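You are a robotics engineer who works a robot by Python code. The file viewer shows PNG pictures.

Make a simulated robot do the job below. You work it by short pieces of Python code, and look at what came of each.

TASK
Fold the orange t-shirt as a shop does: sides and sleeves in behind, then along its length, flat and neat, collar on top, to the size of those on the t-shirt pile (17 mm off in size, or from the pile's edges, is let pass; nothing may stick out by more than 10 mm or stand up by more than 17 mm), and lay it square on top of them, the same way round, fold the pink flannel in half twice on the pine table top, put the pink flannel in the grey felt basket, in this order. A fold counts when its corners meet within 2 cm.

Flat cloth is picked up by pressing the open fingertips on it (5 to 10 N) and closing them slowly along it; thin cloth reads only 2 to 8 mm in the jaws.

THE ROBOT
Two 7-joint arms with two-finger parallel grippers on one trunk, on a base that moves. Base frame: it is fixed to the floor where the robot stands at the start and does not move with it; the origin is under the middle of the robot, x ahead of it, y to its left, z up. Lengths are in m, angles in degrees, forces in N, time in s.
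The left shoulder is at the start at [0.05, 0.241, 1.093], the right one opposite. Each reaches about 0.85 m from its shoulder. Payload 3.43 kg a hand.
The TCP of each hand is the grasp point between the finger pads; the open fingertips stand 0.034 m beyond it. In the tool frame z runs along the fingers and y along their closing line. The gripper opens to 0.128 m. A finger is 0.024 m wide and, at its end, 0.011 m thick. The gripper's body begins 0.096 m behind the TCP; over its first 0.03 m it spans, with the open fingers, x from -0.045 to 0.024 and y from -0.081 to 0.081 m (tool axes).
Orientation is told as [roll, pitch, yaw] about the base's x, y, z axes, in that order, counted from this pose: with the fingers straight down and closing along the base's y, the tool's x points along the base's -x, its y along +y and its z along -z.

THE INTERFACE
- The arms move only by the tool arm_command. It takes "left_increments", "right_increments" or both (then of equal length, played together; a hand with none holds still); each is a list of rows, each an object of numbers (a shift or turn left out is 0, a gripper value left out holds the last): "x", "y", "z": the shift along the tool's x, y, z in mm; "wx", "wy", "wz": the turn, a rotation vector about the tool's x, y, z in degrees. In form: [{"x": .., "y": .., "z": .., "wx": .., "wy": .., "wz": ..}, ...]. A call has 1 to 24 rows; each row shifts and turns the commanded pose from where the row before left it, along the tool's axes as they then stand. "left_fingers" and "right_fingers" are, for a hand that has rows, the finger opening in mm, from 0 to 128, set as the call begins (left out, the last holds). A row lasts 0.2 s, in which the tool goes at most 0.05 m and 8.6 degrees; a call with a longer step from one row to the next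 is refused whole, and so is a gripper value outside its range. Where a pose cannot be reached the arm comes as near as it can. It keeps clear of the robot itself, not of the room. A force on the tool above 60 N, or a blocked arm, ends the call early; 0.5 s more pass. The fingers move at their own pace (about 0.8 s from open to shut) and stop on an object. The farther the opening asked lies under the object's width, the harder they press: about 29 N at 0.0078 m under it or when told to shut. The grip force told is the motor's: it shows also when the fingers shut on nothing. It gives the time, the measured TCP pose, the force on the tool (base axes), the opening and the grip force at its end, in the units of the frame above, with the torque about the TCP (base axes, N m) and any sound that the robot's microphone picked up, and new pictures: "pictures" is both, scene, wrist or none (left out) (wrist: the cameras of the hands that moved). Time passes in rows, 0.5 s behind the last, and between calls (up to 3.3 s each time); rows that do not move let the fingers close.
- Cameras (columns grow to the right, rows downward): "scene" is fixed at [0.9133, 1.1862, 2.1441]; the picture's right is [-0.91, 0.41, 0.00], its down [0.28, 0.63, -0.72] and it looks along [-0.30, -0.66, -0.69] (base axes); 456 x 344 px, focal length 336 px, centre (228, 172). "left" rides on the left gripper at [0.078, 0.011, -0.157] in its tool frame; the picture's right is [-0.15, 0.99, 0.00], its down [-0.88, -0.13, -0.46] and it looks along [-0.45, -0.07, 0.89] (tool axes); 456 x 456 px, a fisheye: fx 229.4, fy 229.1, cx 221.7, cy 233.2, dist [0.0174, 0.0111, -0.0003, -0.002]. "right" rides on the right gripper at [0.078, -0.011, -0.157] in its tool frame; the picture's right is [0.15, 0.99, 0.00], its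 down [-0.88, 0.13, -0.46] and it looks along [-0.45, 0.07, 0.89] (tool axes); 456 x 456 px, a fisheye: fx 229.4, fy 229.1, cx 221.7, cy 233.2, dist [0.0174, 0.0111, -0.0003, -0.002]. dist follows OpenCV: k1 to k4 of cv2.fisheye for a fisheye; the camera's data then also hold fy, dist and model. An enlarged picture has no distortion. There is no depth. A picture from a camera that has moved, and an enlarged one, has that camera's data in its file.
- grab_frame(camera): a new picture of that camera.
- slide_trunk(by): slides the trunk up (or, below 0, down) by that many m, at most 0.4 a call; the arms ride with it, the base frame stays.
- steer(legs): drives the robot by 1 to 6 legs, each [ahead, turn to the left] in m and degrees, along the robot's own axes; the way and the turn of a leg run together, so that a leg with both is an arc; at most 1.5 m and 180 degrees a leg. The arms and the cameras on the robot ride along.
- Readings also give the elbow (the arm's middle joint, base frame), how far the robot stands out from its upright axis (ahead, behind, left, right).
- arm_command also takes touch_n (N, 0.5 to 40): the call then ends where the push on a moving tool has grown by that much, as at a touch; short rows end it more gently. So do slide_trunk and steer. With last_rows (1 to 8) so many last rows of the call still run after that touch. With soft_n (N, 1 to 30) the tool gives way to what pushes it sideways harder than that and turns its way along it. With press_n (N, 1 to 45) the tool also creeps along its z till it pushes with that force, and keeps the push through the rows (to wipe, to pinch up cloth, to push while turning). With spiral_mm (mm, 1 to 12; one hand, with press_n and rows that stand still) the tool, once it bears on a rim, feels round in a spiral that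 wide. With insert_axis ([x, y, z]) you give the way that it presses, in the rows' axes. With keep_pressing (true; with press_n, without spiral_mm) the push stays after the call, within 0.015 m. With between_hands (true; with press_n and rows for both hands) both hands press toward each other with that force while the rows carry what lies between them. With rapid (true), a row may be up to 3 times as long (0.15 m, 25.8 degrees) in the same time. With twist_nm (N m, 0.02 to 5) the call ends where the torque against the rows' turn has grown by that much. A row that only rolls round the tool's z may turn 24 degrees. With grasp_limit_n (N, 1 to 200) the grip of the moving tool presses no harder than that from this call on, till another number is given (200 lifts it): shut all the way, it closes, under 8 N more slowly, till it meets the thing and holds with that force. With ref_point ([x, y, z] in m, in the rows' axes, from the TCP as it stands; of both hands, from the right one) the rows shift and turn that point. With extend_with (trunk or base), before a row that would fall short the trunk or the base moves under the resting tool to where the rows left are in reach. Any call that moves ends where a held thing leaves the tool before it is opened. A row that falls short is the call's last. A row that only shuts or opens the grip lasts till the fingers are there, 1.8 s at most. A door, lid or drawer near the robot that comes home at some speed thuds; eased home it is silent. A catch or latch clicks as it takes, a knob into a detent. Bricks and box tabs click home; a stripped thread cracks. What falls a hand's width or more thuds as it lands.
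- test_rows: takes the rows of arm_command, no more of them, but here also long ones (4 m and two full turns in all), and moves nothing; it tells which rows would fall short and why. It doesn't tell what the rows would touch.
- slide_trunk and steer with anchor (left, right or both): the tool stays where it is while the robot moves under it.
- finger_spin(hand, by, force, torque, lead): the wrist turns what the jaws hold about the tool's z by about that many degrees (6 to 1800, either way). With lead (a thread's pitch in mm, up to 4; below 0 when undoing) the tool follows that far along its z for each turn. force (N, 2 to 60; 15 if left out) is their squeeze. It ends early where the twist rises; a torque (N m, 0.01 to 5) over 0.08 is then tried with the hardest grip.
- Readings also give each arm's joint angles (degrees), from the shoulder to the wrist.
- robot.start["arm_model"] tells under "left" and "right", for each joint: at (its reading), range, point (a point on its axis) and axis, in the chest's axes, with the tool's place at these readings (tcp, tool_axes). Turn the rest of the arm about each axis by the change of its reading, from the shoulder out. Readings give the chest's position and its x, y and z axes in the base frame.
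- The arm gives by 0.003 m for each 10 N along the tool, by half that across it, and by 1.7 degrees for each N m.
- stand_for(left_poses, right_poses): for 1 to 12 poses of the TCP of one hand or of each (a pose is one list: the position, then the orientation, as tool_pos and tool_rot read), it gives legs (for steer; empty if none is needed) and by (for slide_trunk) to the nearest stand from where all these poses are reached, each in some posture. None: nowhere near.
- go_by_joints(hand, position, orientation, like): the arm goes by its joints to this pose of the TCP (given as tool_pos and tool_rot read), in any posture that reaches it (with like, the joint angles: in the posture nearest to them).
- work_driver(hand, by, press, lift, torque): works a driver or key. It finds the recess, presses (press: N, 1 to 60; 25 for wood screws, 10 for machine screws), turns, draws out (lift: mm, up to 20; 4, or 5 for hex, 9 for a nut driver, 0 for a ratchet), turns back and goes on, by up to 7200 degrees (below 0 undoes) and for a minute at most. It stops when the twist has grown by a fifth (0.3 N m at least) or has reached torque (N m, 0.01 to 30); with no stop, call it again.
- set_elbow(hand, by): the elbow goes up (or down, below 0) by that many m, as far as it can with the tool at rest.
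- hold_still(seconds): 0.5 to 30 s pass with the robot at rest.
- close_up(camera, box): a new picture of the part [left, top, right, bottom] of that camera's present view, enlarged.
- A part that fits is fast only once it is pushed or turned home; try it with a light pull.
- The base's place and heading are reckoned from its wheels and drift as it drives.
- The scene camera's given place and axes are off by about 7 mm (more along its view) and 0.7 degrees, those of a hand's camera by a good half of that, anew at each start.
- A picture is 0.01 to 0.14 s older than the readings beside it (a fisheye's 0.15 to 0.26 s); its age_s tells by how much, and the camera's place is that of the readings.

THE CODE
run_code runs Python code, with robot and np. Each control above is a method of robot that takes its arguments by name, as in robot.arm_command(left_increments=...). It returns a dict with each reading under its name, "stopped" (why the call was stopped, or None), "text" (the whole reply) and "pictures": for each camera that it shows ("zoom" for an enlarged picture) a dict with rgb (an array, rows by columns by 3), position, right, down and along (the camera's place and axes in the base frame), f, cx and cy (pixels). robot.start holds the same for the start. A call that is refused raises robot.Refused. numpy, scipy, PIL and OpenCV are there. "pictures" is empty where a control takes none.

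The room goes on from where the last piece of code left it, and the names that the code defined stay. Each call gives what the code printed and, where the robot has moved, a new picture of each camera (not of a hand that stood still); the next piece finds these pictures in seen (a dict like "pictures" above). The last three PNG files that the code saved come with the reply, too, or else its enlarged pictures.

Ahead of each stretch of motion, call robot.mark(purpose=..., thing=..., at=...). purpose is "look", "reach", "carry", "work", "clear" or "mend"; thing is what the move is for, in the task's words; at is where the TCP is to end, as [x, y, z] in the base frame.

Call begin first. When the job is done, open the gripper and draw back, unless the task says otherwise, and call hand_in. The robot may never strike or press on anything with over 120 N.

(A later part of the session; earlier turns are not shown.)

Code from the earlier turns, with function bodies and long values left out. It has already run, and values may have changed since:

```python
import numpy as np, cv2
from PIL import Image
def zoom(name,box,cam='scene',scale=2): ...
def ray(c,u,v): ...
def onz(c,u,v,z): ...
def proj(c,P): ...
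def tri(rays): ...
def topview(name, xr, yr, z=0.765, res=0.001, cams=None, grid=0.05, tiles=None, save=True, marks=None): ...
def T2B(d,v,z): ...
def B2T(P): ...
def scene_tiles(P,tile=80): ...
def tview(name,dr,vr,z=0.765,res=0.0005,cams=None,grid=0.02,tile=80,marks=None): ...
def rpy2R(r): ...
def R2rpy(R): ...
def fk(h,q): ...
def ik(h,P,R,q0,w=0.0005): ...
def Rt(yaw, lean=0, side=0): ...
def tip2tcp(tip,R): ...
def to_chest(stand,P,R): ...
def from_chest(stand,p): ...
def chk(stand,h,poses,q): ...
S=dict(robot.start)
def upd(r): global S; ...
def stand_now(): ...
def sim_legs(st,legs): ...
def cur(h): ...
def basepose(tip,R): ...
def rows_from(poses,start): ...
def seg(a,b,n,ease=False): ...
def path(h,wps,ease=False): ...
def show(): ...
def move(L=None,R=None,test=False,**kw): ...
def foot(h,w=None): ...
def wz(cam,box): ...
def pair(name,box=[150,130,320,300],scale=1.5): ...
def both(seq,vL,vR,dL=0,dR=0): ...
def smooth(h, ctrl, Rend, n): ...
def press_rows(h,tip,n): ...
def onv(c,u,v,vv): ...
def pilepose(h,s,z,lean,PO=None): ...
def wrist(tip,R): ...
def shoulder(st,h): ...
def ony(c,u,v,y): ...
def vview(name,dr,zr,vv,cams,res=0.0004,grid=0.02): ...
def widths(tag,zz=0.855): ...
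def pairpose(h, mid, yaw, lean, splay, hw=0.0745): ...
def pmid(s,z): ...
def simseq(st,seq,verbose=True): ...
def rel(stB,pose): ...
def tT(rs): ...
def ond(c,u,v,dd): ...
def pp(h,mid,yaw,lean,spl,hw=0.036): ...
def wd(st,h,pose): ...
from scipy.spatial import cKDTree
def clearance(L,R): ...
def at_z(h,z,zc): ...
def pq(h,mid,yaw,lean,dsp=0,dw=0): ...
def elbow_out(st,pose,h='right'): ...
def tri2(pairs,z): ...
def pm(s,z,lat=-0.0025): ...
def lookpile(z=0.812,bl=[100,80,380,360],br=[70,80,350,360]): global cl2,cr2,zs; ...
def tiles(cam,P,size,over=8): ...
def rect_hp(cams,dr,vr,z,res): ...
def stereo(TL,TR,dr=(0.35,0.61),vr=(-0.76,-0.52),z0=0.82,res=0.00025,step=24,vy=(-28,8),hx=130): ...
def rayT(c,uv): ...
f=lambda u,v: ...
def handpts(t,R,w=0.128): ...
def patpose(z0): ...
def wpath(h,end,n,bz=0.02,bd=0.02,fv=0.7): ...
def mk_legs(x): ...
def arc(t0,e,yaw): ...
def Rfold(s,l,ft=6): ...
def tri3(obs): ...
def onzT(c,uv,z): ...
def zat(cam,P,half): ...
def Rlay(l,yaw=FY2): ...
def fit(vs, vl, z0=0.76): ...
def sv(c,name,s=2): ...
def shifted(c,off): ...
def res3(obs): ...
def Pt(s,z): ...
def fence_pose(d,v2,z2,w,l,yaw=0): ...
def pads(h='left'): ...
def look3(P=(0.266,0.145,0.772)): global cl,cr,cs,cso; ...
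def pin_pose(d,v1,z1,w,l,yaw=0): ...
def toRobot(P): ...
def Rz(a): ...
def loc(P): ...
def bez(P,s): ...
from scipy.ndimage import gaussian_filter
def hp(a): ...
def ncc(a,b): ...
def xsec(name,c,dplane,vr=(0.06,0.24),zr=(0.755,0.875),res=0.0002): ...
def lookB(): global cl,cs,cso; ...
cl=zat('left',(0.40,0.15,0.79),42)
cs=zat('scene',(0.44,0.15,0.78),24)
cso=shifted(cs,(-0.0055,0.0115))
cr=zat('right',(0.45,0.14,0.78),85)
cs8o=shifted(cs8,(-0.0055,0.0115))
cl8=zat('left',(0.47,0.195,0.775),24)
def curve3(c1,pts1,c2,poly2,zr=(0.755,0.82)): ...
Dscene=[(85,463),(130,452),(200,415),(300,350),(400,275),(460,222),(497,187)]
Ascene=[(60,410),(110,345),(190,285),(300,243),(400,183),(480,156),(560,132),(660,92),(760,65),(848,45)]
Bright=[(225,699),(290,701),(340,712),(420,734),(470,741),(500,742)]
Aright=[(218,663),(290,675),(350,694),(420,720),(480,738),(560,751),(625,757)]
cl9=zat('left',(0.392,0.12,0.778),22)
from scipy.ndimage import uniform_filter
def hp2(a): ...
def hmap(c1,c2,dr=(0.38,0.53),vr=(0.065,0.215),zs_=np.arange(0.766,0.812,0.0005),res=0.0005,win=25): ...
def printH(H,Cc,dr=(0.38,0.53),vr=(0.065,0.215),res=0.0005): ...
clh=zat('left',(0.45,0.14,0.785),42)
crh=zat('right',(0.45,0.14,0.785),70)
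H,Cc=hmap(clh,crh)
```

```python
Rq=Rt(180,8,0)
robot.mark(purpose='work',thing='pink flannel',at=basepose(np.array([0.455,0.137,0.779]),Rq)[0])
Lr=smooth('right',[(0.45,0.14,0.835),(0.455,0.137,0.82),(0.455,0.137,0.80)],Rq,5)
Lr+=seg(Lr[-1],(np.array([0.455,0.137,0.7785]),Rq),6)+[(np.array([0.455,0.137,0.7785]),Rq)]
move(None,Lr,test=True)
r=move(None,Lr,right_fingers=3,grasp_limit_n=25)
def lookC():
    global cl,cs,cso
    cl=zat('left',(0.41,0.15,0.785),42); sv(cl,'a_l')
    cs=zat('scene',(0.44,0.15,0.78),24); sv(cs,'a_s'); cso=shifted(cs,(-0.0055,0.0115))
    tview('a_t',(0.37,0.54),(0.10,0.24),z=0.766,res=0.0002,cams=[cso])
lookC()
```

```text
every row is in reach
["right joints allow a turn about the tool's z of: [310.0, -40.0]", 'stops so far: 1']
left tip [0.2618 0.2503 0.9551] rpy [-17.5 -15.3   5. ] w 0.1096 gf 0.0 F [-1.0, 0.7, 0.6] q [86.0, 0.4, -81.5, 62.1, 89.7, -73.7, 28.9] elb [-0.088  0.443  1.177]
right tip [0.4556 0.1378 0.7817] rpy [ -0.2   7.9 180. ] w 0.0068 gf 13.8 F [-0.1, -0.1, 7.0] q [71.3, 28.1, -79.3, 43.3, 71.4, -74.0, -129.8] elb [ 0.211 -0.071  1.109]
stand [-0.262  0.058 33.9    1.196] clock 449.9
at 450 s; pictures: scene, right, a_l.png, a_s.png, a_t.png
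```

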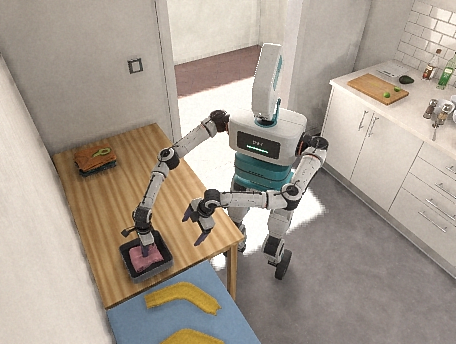

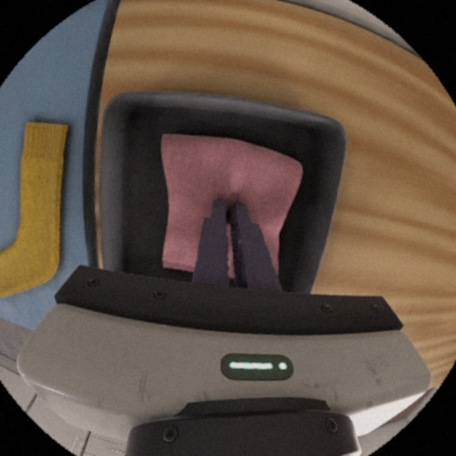

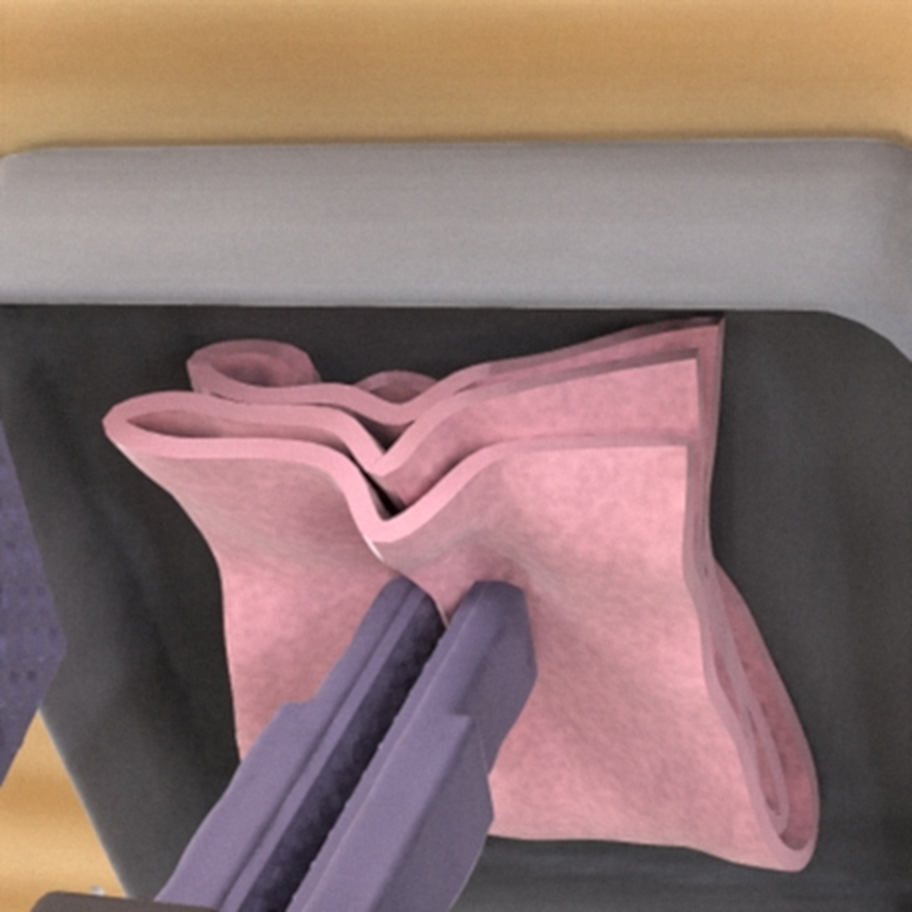

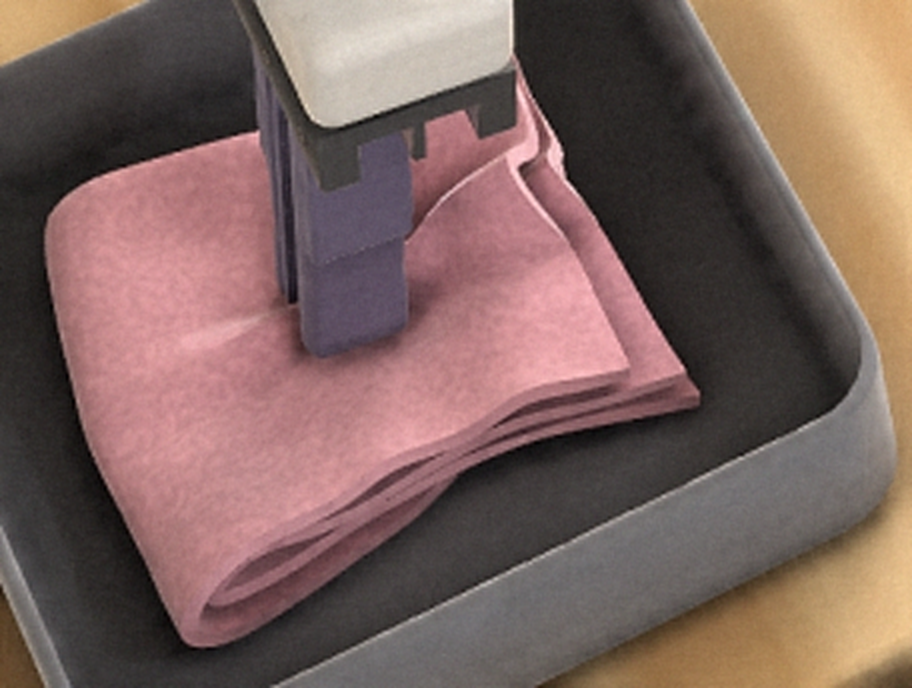

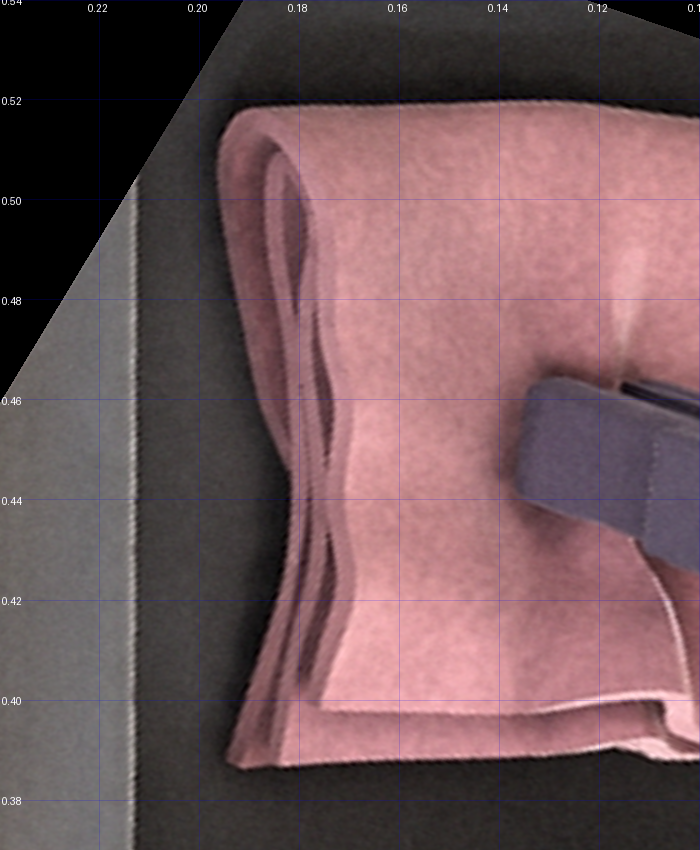

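```python
robot.mark(purpose='mend',thing='pink flannel',at=basepose(np.array([0.455,0.1378,0.780]),Rq)[0])
t0=cur('right')[0]; tq=np.array([t0[0],t0[1],0.7802])
r=move(None,path('right',[(tq,Rq,1),(tq,Rq,3)]),right_fingers=30); lookC()
```

```text
["right joints allow a turn about the tool's z of: [310.0, -40.0]", 'stops so far: 1']
left tip [0.262  0.2503 0.9551] rpy [-17.5 -15.3   5. ] w 0.1096 gf 0.0 F [-0.6, 0.8, 0.8] q [86.0, 0.4, -81.5, 62.1, 89.7, -73.7, 28.9] elb [-0.088  0.443  1.177]
right tip [0.4551 0.1369 0.7793] rpy [   0.     7.9 -180. ] w 0.029 gf 0.0 F [0.0, 0.2, 6.9] q [71.2, 28.1, -79.4, 43.3, 71.2, -73.9, -129.7] elb [ 0.211 -0.071  1.108]
stand [-0.262  0.058 33.9    1.196] clock 450.7
at 451 s; pictures: scene, right, a_l.png, a_s.png, a_t.png
```

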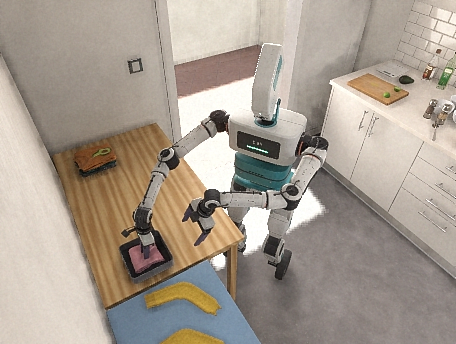

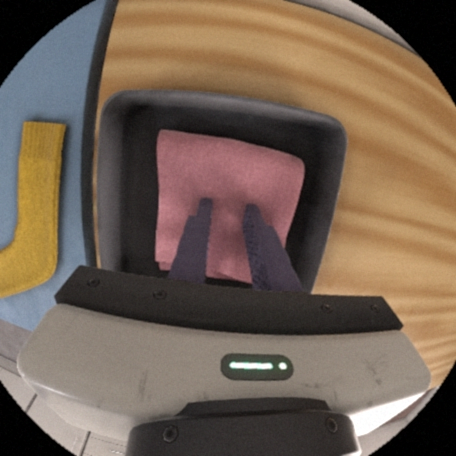

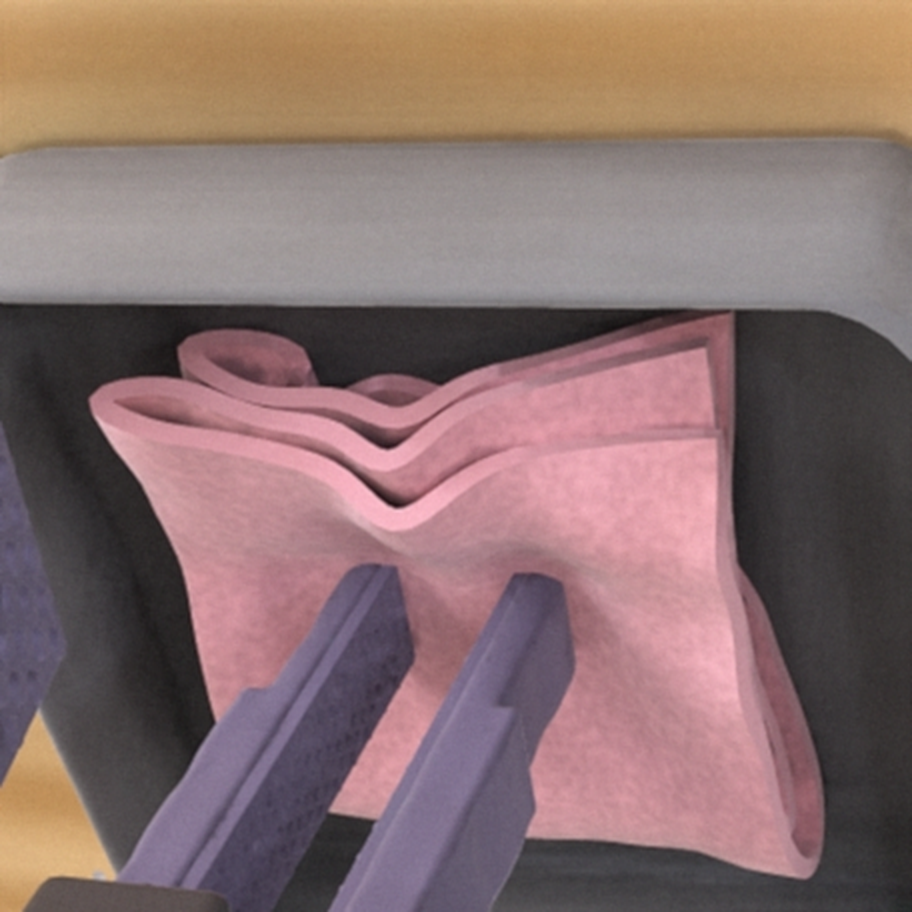

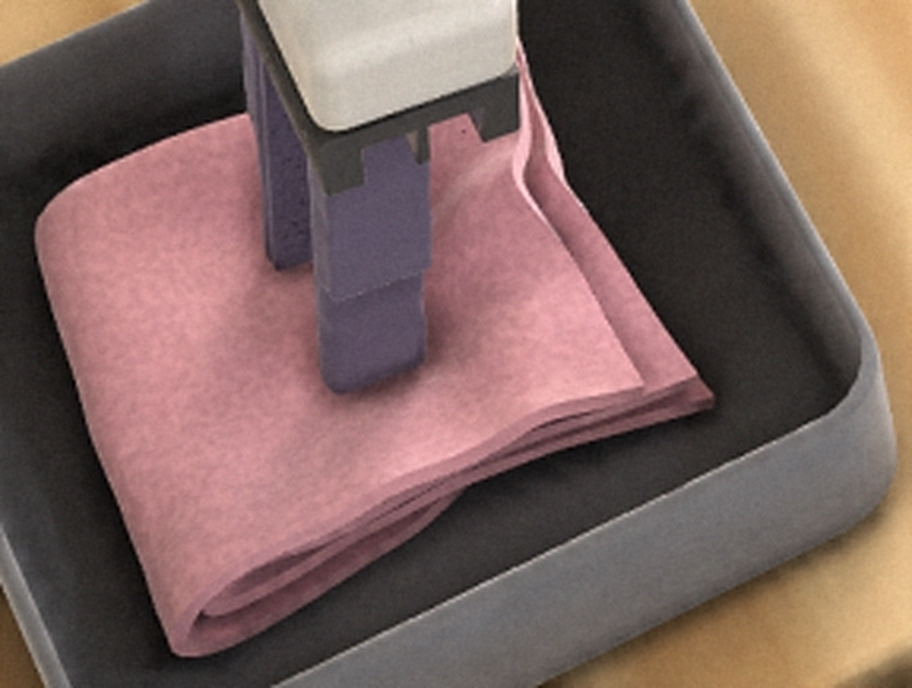

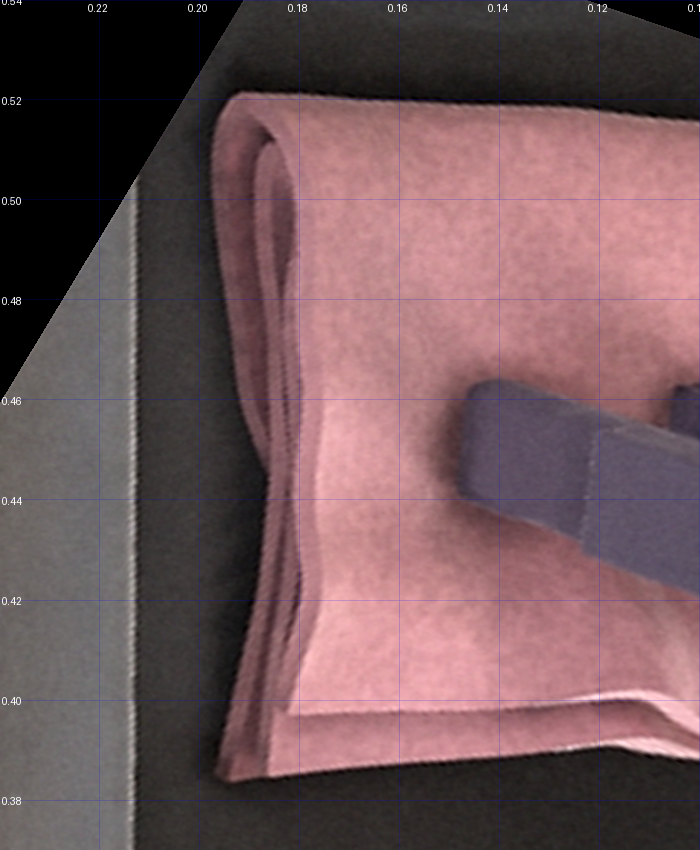

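```python
import inspect
print(cur('right')[0], cur('left')[0])
lookC()
```

```text
[0.45509568 0.13694309 0.77932268] [0.2619526  0.25026614 0.9551229 ]
at 451 s; pictures: a_l.png, a_s.png, a_t.png
```

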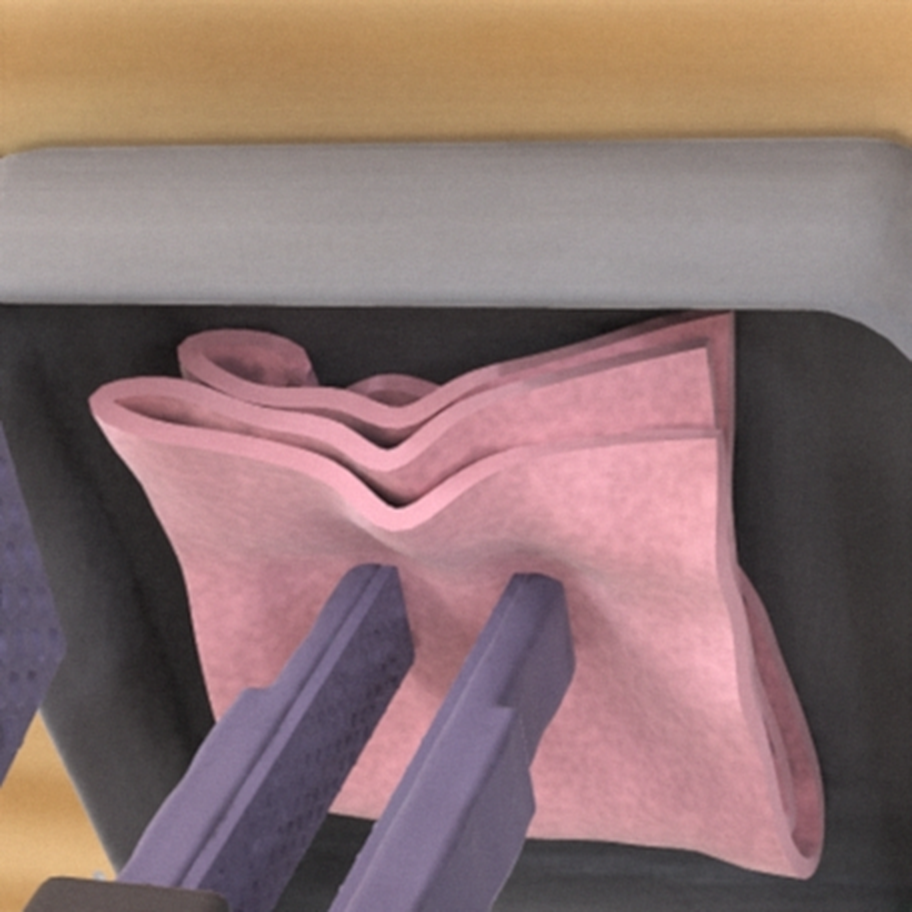

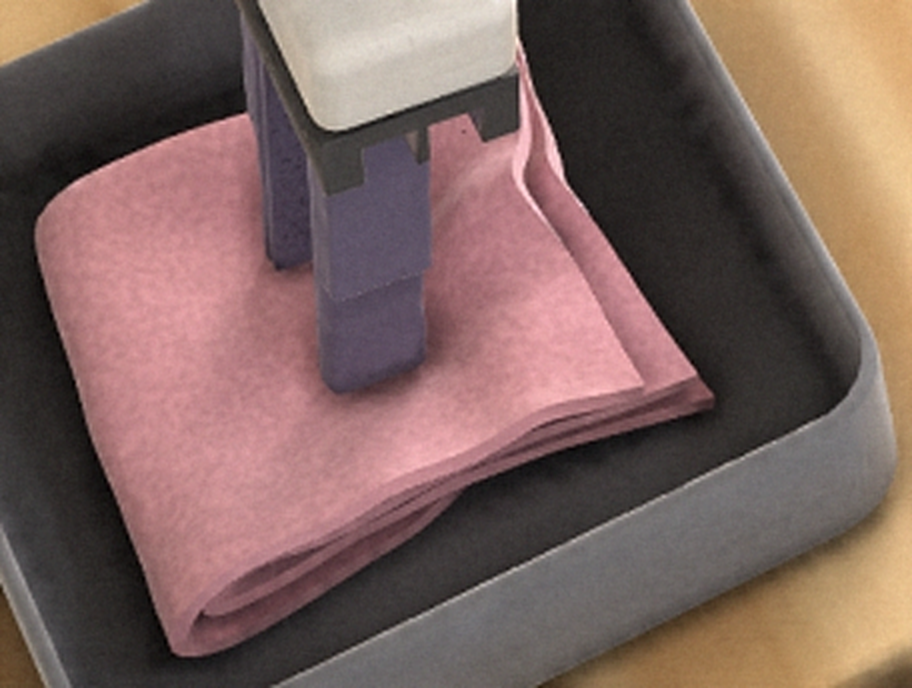

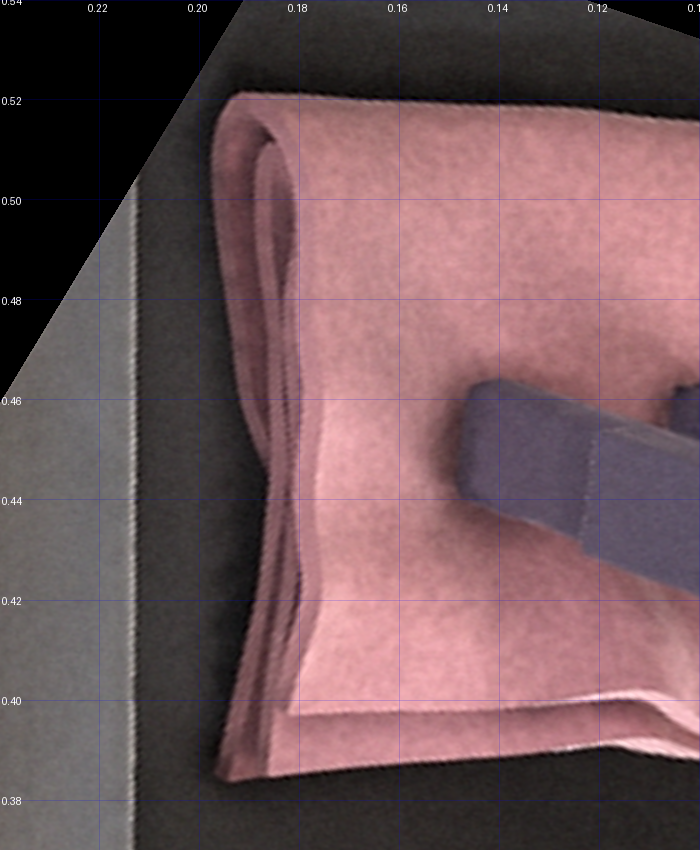

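```python
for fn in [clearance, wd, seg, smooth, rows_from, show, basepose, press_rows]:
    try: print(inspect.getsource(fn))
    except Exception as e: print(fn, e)
def pin_pose(d,vp,zp,vq,zq,lean):
    # vp,zp: inner tip edge of the -v finger ; vq,zq: inner tip edge of the +v finger
    w=np.hypot(vq-vp,zq-zp); s=np.degrees(np.arctan2(zq-zp,vq-vp))
    return np.array([d,(vp+vq)/2,(zp+zq)/2]),Rt(180,lean,s),w,s
for lean in (0,4,8):
    for a in [(0.425,0.106,0.781,0.201,0.768),(0.425,0.106,0.781,0.174,0.770),(0.425,0.126,0.79,0.194,0.769)]:
        t,R,w,s=pin_pose(*a,lean)
        print(lean,np.round(t,4),round(w,4),round(s,1),np.round(R[:,2],2),np.round(R[:,1],2),'wd',np.round(wd(stand_now(),'right',(t,R)),3),'cl',clearance(cur('left'),(t,R)))
print(S['right_force'] if 'right_force' in S else [k for k in S])
```

```text
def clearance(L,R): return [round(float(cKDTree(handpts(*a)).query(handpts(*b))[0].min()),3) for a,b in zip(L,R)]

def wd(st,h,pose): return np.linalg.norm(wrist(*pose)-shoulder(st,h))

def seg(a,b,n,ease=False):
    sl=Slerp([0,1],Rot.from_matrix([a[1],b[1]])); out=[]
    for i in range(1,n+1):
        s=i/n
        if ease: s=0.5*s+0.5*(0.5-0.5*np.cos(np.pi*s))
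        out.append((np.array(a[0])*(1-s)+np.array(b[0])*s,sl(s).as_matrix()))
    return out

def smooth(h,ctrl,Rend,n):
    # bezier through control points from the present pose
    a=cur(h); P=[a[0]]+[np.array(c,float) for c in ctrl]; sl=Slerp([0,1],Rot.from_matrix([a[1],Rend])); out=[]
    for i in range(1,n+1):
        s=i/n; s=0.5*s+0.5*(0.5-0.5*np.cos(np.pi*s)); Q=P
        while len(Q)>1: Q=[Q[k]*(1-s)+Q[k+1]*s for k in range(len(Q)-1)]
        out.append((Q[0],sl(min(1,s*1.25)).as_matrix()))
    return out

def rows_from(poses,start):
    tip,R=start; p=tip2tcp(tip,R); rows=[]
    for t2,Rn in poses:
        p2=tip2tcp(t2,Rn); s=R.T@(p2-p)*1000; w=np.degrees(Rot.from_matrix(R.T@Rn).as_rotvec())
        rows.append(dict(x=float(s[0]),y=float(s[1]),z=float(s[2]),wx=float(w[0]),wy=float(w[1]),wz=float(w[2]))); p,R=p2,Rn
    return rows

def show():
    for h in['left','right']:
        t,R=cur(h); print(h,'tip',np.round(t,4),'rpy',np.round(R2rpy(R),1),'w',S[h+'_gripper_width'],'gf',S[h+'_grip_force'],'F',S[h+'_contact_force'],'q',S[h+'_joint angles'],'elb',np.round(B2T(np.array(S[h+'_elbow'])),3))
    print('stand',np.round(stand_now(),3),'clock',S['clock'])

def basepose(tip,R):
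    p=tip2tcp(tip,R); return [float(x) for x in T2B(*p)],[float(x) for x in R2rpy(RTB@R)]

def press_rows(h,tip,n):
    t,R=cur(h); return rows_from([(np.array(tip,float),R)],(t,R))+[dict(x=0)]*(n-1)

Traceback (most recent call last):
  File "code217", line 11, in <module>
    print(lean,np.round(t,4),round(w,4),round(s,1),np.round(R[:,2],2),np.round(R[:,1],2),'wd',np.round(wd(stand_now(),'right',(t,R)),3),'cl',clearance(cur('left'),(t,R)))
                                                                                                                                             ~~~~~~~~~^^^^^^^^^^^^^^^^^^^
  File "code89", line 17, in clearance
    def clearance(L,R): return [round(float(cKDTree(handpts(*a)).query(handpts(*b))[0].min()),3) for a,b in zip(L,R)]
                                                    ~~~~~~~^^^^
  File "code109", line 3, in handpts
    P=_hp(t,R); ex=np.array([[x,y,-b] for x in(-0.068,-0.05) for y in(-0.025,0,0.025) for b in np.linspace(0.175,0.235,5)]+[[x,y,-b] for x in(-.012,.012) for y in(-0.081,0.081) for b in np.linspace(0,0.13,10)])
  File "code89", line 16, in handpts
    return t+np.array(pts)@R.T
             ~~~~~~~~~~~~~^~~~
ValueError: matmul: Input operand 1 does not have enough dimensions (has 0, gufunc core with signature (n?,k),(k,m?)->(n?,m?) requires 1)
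at 451 s; pictures: none, as the robot has not moved
```

```python
for lean in (0,4,8):
    for a in [(0.425,0.106,0.781,0.201,0.768),(0.425,0.106,0.781,0.174,0.770),(0.425,0.126,0.79,0.194,0.769)]:
        t,R,w,s=pin_pose(*a,lean)
        print(lean,np.round(t,4),round(w,4),round(s,1),np.round(R[:,2],2),np.round(R[:,1],2),'wd',np.round(wd(stand_now(),'right',(t,R)),3),'cl',clearance([cur('left')],[(t,R)]),
              clearance([(np.array([0.235,0.25,0.955]),Rt(0,21,-17))],[(t,R)]), clearance([(np.array([0.25,0.28,0.955]),Rt(0,18,-24))],[(t,R)]))
show()
```

```text
0 [0.425  0.1535 0.7745] 0.0959 -7.8 [ 0.   -0.14 -0.99] [-0.   -0.99  0.14] wd 0.614 cl [0.083] [0.111] [0.096]
0 [0.425  0.14   0.7755] 0.0689 -9.2 [ 0.   -0.16 -0.99] [-0.   -0.99  0.16] wd 0.611 cl [0.083] [0.111] [0.096]
0 [0.425  0.16   0.7795] 0.0712 -17.2 [ 0.   -0.3  -0.96] [-0.   -0.96  0.3 ] wd 0.641 cl [0.084] [0.111] [0.096]
4 [0.425  0.1535 0.7745] 0.0959 -7.8 [ 0.07 -0.14 -0.99] [-0.   -0.99  0.14] wd 0.599 cl [0.069] [0.096] [0.08]
4 [0.425  0.14   0.7755] 0.0689 -9.2 [ 0.07 -0.16 -0.98] [-0.   -0.99  0.16] wd 0.595 cl [0.068] [0.096] [0.08]
4 [0.425  0.16   0.7795] 0.0712 -17.2 [ 0.07 -0.29 -0.95] [-0.   -0.96  0.3 ] wd 0.627 cl [0.069] [0.097] [0.08]
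8 [0.425  0.1535 0.7745] 0.0959 -7.8 [ 0.14 -0.13 -0.98] [-0.   -0.99  0.14] wd 0.584 cl [0.054] [0.08] [0.064]
8 [0.425  0.14   0.7755] 0.0689 -9.2 [ 0.14 -0.16 -0.98] [-0.   -0.99  0.16] wd 0.58 cl [0.053] [0.08] [0.064]
8 [0.425  0.16   0.7795] 0.0712 -17.2 [ 0.14 -0.29 -0.95] [-0.   -0.96  0.3 ] wd 0.612 cl [0.054] [0.081] [0.064]
left tip [0.262  0.2503 0.9551] rpy [-17.5 -15.3   5. ] w 0.1096 gf 0.0 F [-0.6, 0.8, 0.8] q [86.0, 0.4, -81.5, 62.1, 89.7, -73.7, 28.9] elb [-0.088  0.443  1.177]
right tip [0.4551 0.1369 0.7793] rpy [   0.     7.9 -180. ] w 0.029 gf 0.0 F [0.0, 0.2, 6.9] q [71.2, 28.1, -79.4, 43.3, 71.2, -73.9, -129.7] elb [ 0.211 -0.071  1.108]
stand [-0.262  0.058 33.9    1.196] clock 450.7
at 451 s; pictures: none, as the robot has not moved
```

```python
robot.mark(purpose='mend',thing='pink flannel',at=basepose(np.array([0.425,0.152,0.775]),Rt(180,8,-7))[0])
P=smooth('right',[(0.453,0.137,0.805),(0.440,0.142,0.812),(0.430,0.148,0.812)],Rt(180,8,-6),4)
move(R=P,test=True)
move(R=P)
lookC()
cr=zat('right',(0.425,0.17,0.775),48); sv(cr,'a_r')
sv(cl,'a_l'); sv(cs,'a_s')
```

```text
every row is in reach
["right joints allow a turn about the tool's z of: [300.0, -50.0]", 'stops so far: 1']
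left tip [0.2622 0.2503 0.9551] rpy [-17.5 -15.2   5. ] w 0.1096 gf 0.0 F [0.2, 0.5, 1.1] q [86.0, 0.4, -81.5, 62.1, 89.8, -73.7, 28.9] elb [-0.088  0.443  1.177]
right tip [0.4306 0.1484 0.8097] rpy [   6.2    8.1 -179.1] w 0.0299 gf 0.0 F [-0.4, 0.6, 0.3] q [74.4, 26.3, -81.5, 49.0, 68.3, -82.6, -122.7] elb [ 0.212 -0.059  1.121]
stand [-0.262  0.058 33.9    1.196] clock 452.0
at 452 s; pictures: scene, right, a_r.png, a_l.png, a_s.png
```

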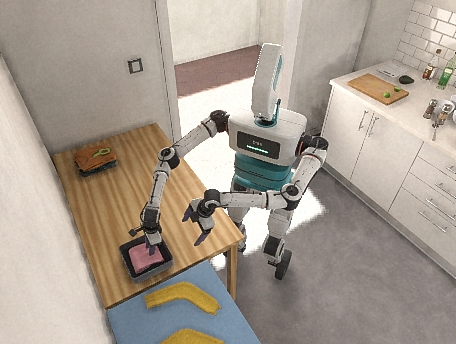

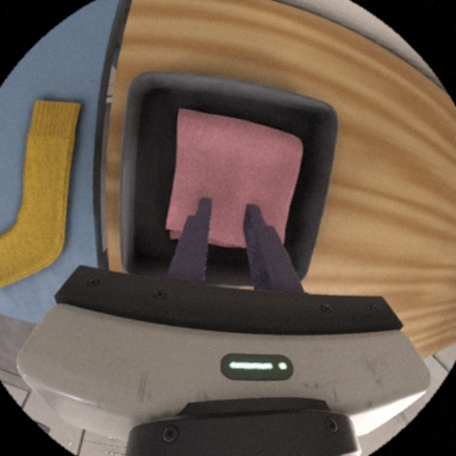

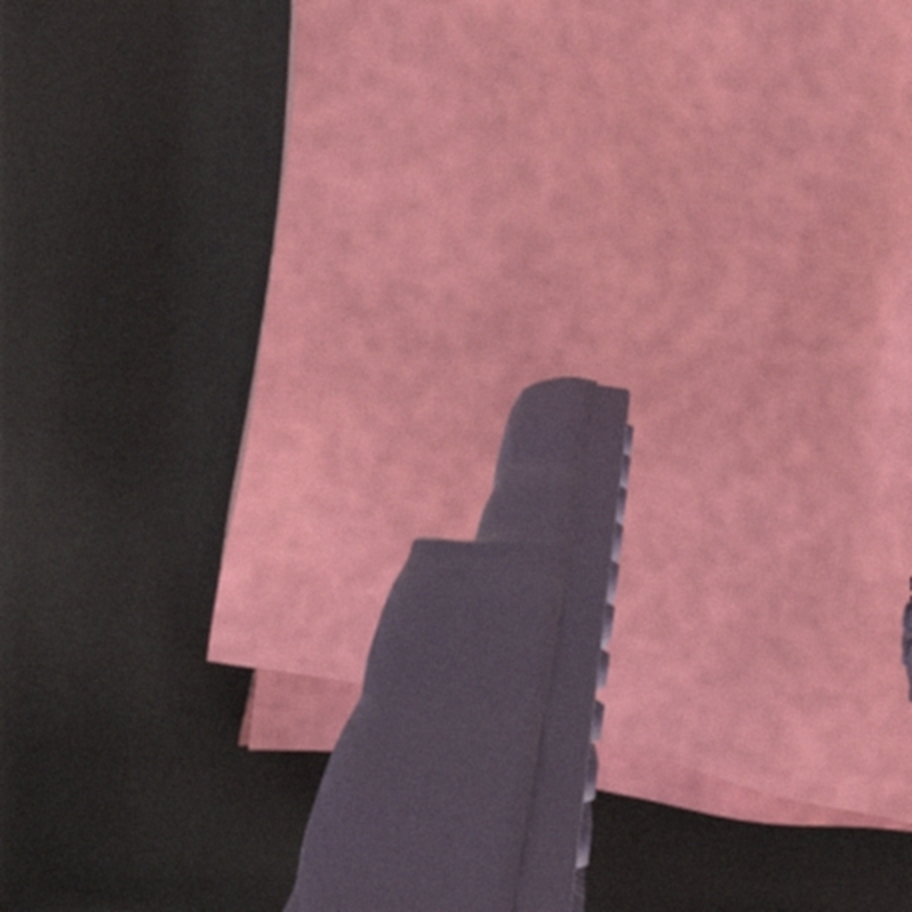

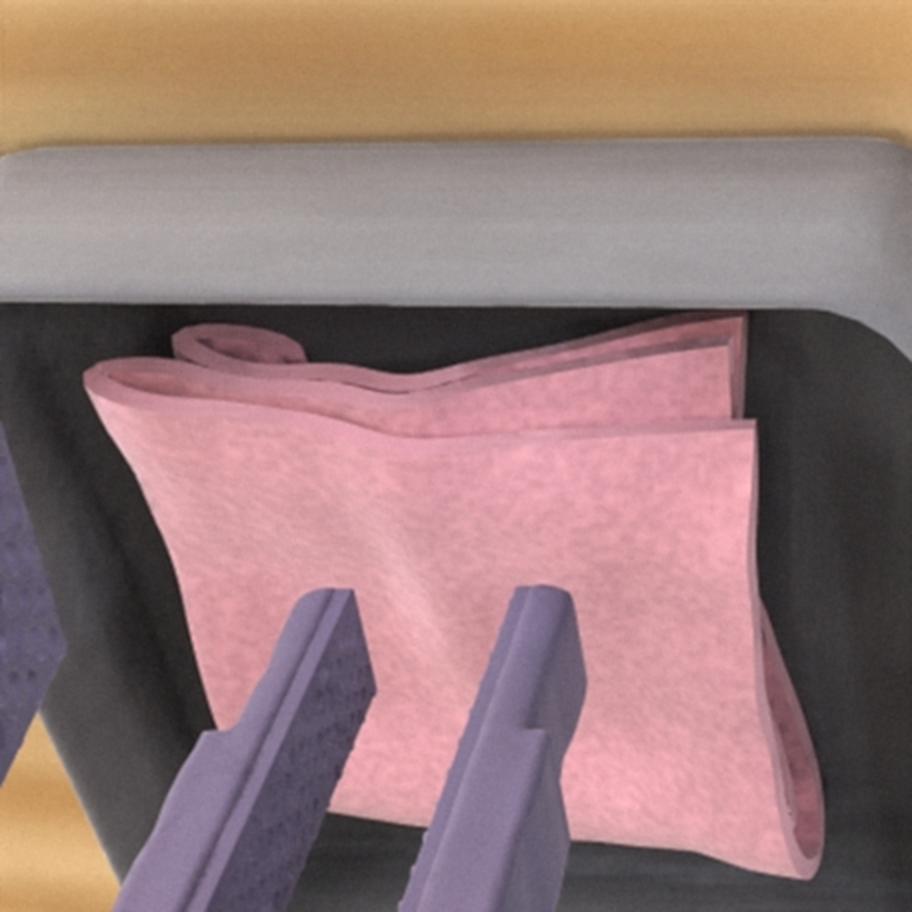

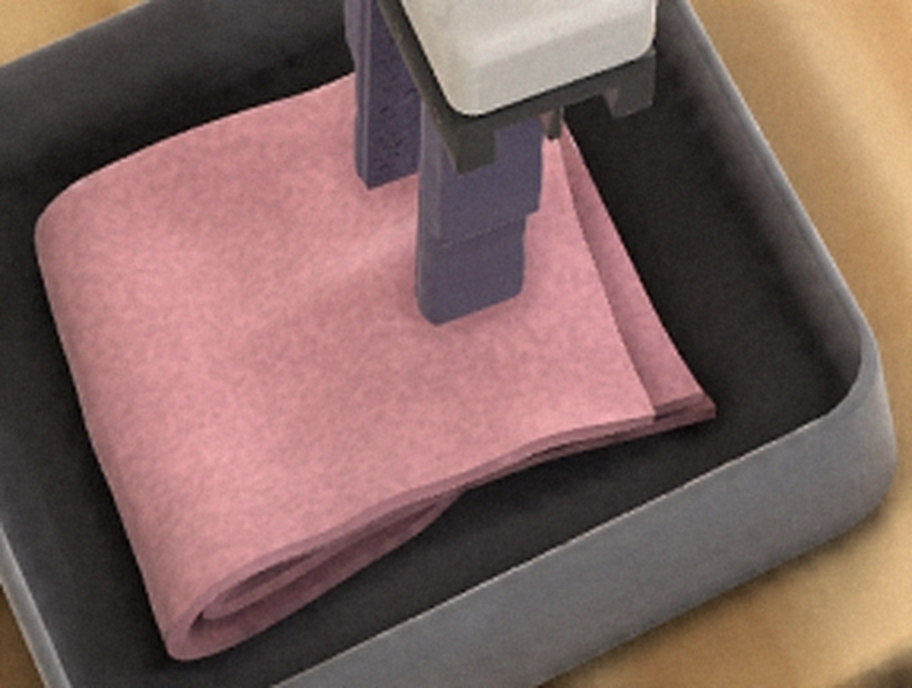

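```python
print('A',res3([(cl,(755,421)),(cso,(654,413)),(cr,(208,660))]))
print('A2',res3([(cl,(755,421)),(cr,(208,660))]))
print('B',res3([(cl,(728,345)),(cr,(249,749))]))
print('C',res3([(cl,(744,317)),(cr,(239,745))]))
for uv in [(190,660),(300,605),(400,548),(440,520),(462,492),(550,460),(620,436),(715,418)]:
    print(uv,np.round(onzT(cso,uv,0.7645),4),np.round(onzT(cso,uv,0.769),4))
for uv in [(290,10),(285,130),(272,250),(255,380),(235,490),(220,580),(208,660)]:
    print(uv,np.round(onzT(cr,uv,0.781),4))
for uv in [(762,597),(785,650),(805,710),(820,770)]:
    print(uv,np.round(onzT(cl,uv,0.768),4))
cl2=zat('left',(0.395,0.125,0.78),30); 
im=cl2['rgb'].astype(float); im=(np.clip(im/255,0,1)**0.7*255).astype(np.uint8); Image.fromarray(im).resize((912,912),Image.LANCZOS).save('b_l.png')
im=cs['rgb'].astype(float); im=(np.clip(im/200,0,1)**0.6*255).astype(np.uint8); Image.fromarray(im[170:344,70:380]).resize((1240,696),Image.LANCZOS).save('b_s.png')
```

```text
A (array([0.4004, 0.2034, 0.7806]), array([0.0018, 0.0026, 0.0015]))
A2 (array([0.4005, 0.2043, 0.7782]), array([0.0003, 0.0003]))
B (array([0.3879, 0.1994, 0.7726]), array([0.0002, 0.0002]))
C (array([0.386 , 0.2011, 0.7666]), array([0.0001, 0.0001]))
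(190, 660) [0.5188 0.1949 0.7645] [0.5189 0.1978 0.769 ]
(300, 605) [0.4912 0.1946 0.7645] [0.4914 0.1975 0.769 ]
(400, 548) [0.465  0.1926 0.7645] [0.4654 0.1955 0.769 ]
(440, 520) [0.454  0.1905 0.7645] [0.4543 0.1934 0.769 ]
(462, 492) [0.4465 0.186  0.7645] [0.447 0.189 0.769]
(550, 460) [0.4249 0.1889 0.7645] [0.4254 0.1918 0.769 ]
(620, 436) [0.4077 0.1915 0.7645] [0.4082 0.1944 0.769 ]
(715, 418) [0.3858 0.1989 0.7645] [0.3864 0.2018 0.769 ]
(290, 10) [0.473  0.2007 0.781 ]
(285, 130) [0.461  0.2003 0.781 ]
(272, 250) [0.4484 0.2007 0.781 ]
(255, 380) [0.4343 0.2015 0.781 ]
(235, 490) [0.4218 0.2027 0.781 ]
(220, 580) [0.4112 0.2037 0.781 ]
(208, 660) [0.4016 0.2044 0.781 ]
(762, 597) [0.4534 0.1975 0.768 ]
(785, 650) [0.4677 0.2008 0.768 ]
(805, 710) [0.4847 0.2034 0.768 ]
(820, 770) [0.5026 0.205  0.768 ]
at 452 s; pictures: b_l.png, b_s.png
```

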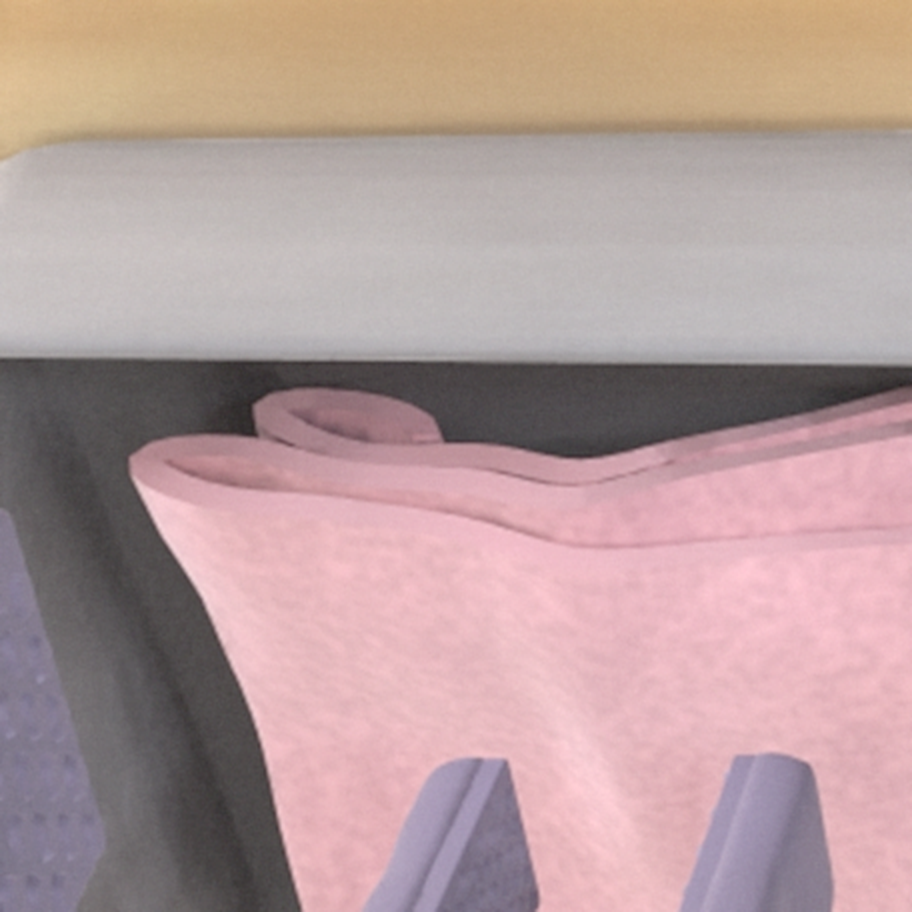

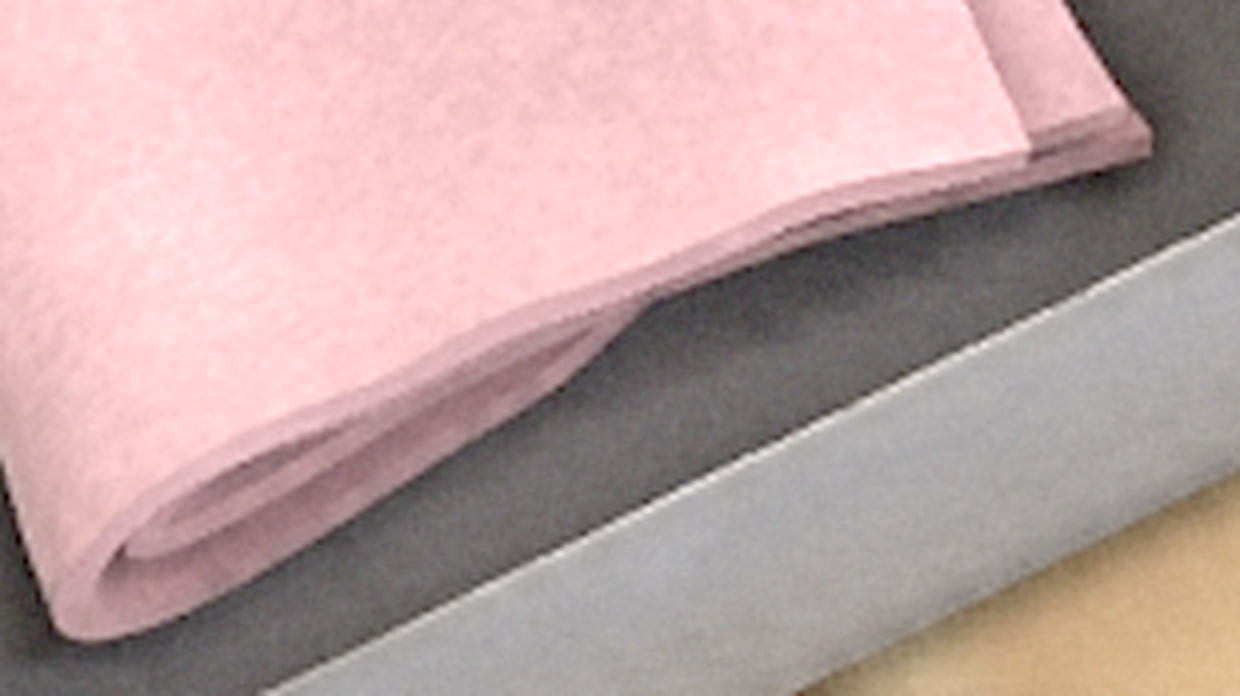

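```python
c1=zat('left',(0.44,0.155,0.785),44); c2=zat('right',(0.45,0.15,0.785),90)
H,Cc=hmap(c1,c2); printH(H,Cc)
c3=zat('right',(0.435,0.185,0.785),50); c4=zat('left',(0.43,0.185,0.785),30)
H,Cc=hmap(c4,c3); printH(H,Cc)
polyA=[(215,572),(260,545),(310,520),(360,493),(400,480),(450,470),(510,449),(550,432),(600,423),(654,413)]
for p in curve3(cr,[(290,10),(285,130),(272,250),(255,380),(235,490),(220,580),(208,660)],cso,polyA): print(p)
sv(c4,'b_l'); sv(c3,'b_r')
```

```text
205 195 185 175 165 155 145 135 125 115 105  95  85  75
0.520 782 781 779 778 778 778 811   .   . 781 781 781   .   .
0.510 769 786 786 778 778 779   .   .   . 769 781   .   .   .
0.500 787 789 788 786 785   . 808   . 787 787   .   .   .   .
0.490 787 786 785 784 783   .   . 797 785 786   .   . 788 779
0.480 786 786 785 782 782   .   .   . 783   .   . 805 793 784
0.470 771 785 784 783 768   .   . 784 783   . 795 812 789 782
0.460 774 784 784 783   .   .   . 785 782   . 790   . 787 780
0.450 778 784 784 784   .   . 787 788 783   .   . 784 786 779
0.440 781 784 784 811 808 777 789 812 783 782 795 786 786 780
0.430 782 785 785 812   . 789 791 812 785   .   . 787 786 781
0.420 782 784   . 780   . 791 792 812 792   .   . 798 786 783
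0.410 781 782 808 766   . 792 795 795 793   .   .   . 787 784
0.400 778 781 807   .   .   . 795 795 793   .   . 805   . 785
0.390 767 774   .   . 768 779 783 783 782   .   .   . 781 766
      205 195 185 175 165 155 145 135 125 115 105  95  85  75
0.520   .   .   .   .   .   .   .   .   .   .   .   .   .   .
0.510   .   .   .   .   .   .   .   .   .   .   .   .   .   .
0.500 811 811 811 811 811 812 766   .   .   .   .   .   .   .
0.490 812 812 812 812 812 812   .   .   .   .   .   .   .   .
0.480 785 785 784 782 782   . 792   .   .   .   .   .   .   .
0.470 787 785 784 782   .   .   .   .   .   .   .   .   .   .
0.460 773 784 784 783   . 792   .   .   .   .   .   .   .   .
0.450 776 784 784 784   .   . 787 783   .   .   .   .   .   .
0.440 780 784 784 811 810 777 812 784   .   .   .   .   .   .
0.430 782 785 785 812   . 789 812 773   .   .   .   .   .   .
0.420 783 784   . 780   . 791 812   .   .   .   .   .   .   .
0.410 781 782 812 766   . 792 812   .   .   .   .   .   .   .
0.400 778 781 807 774   . 794 795   . 808   .   .   .   .   .
0.390 767 799 799 787 789 785 784   . 801   .   .   .   .   .
[0.4737 0.1993 0.8034 0.082 ]
[0.4627 0.199  0.8012 0.172 ]
[0.4507 0.1997 0.7968 0.3105]
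[0.4371 0.2005 0.7948 0.3173]
[0.4254 0.2017 0.7952 0.0514]
[0.4144 0.2029 0.7914 0.0695]
[0.404  0.2038 0.7878 0.1985]
at 452 s; pictures: b_l.png, b_r.png
```

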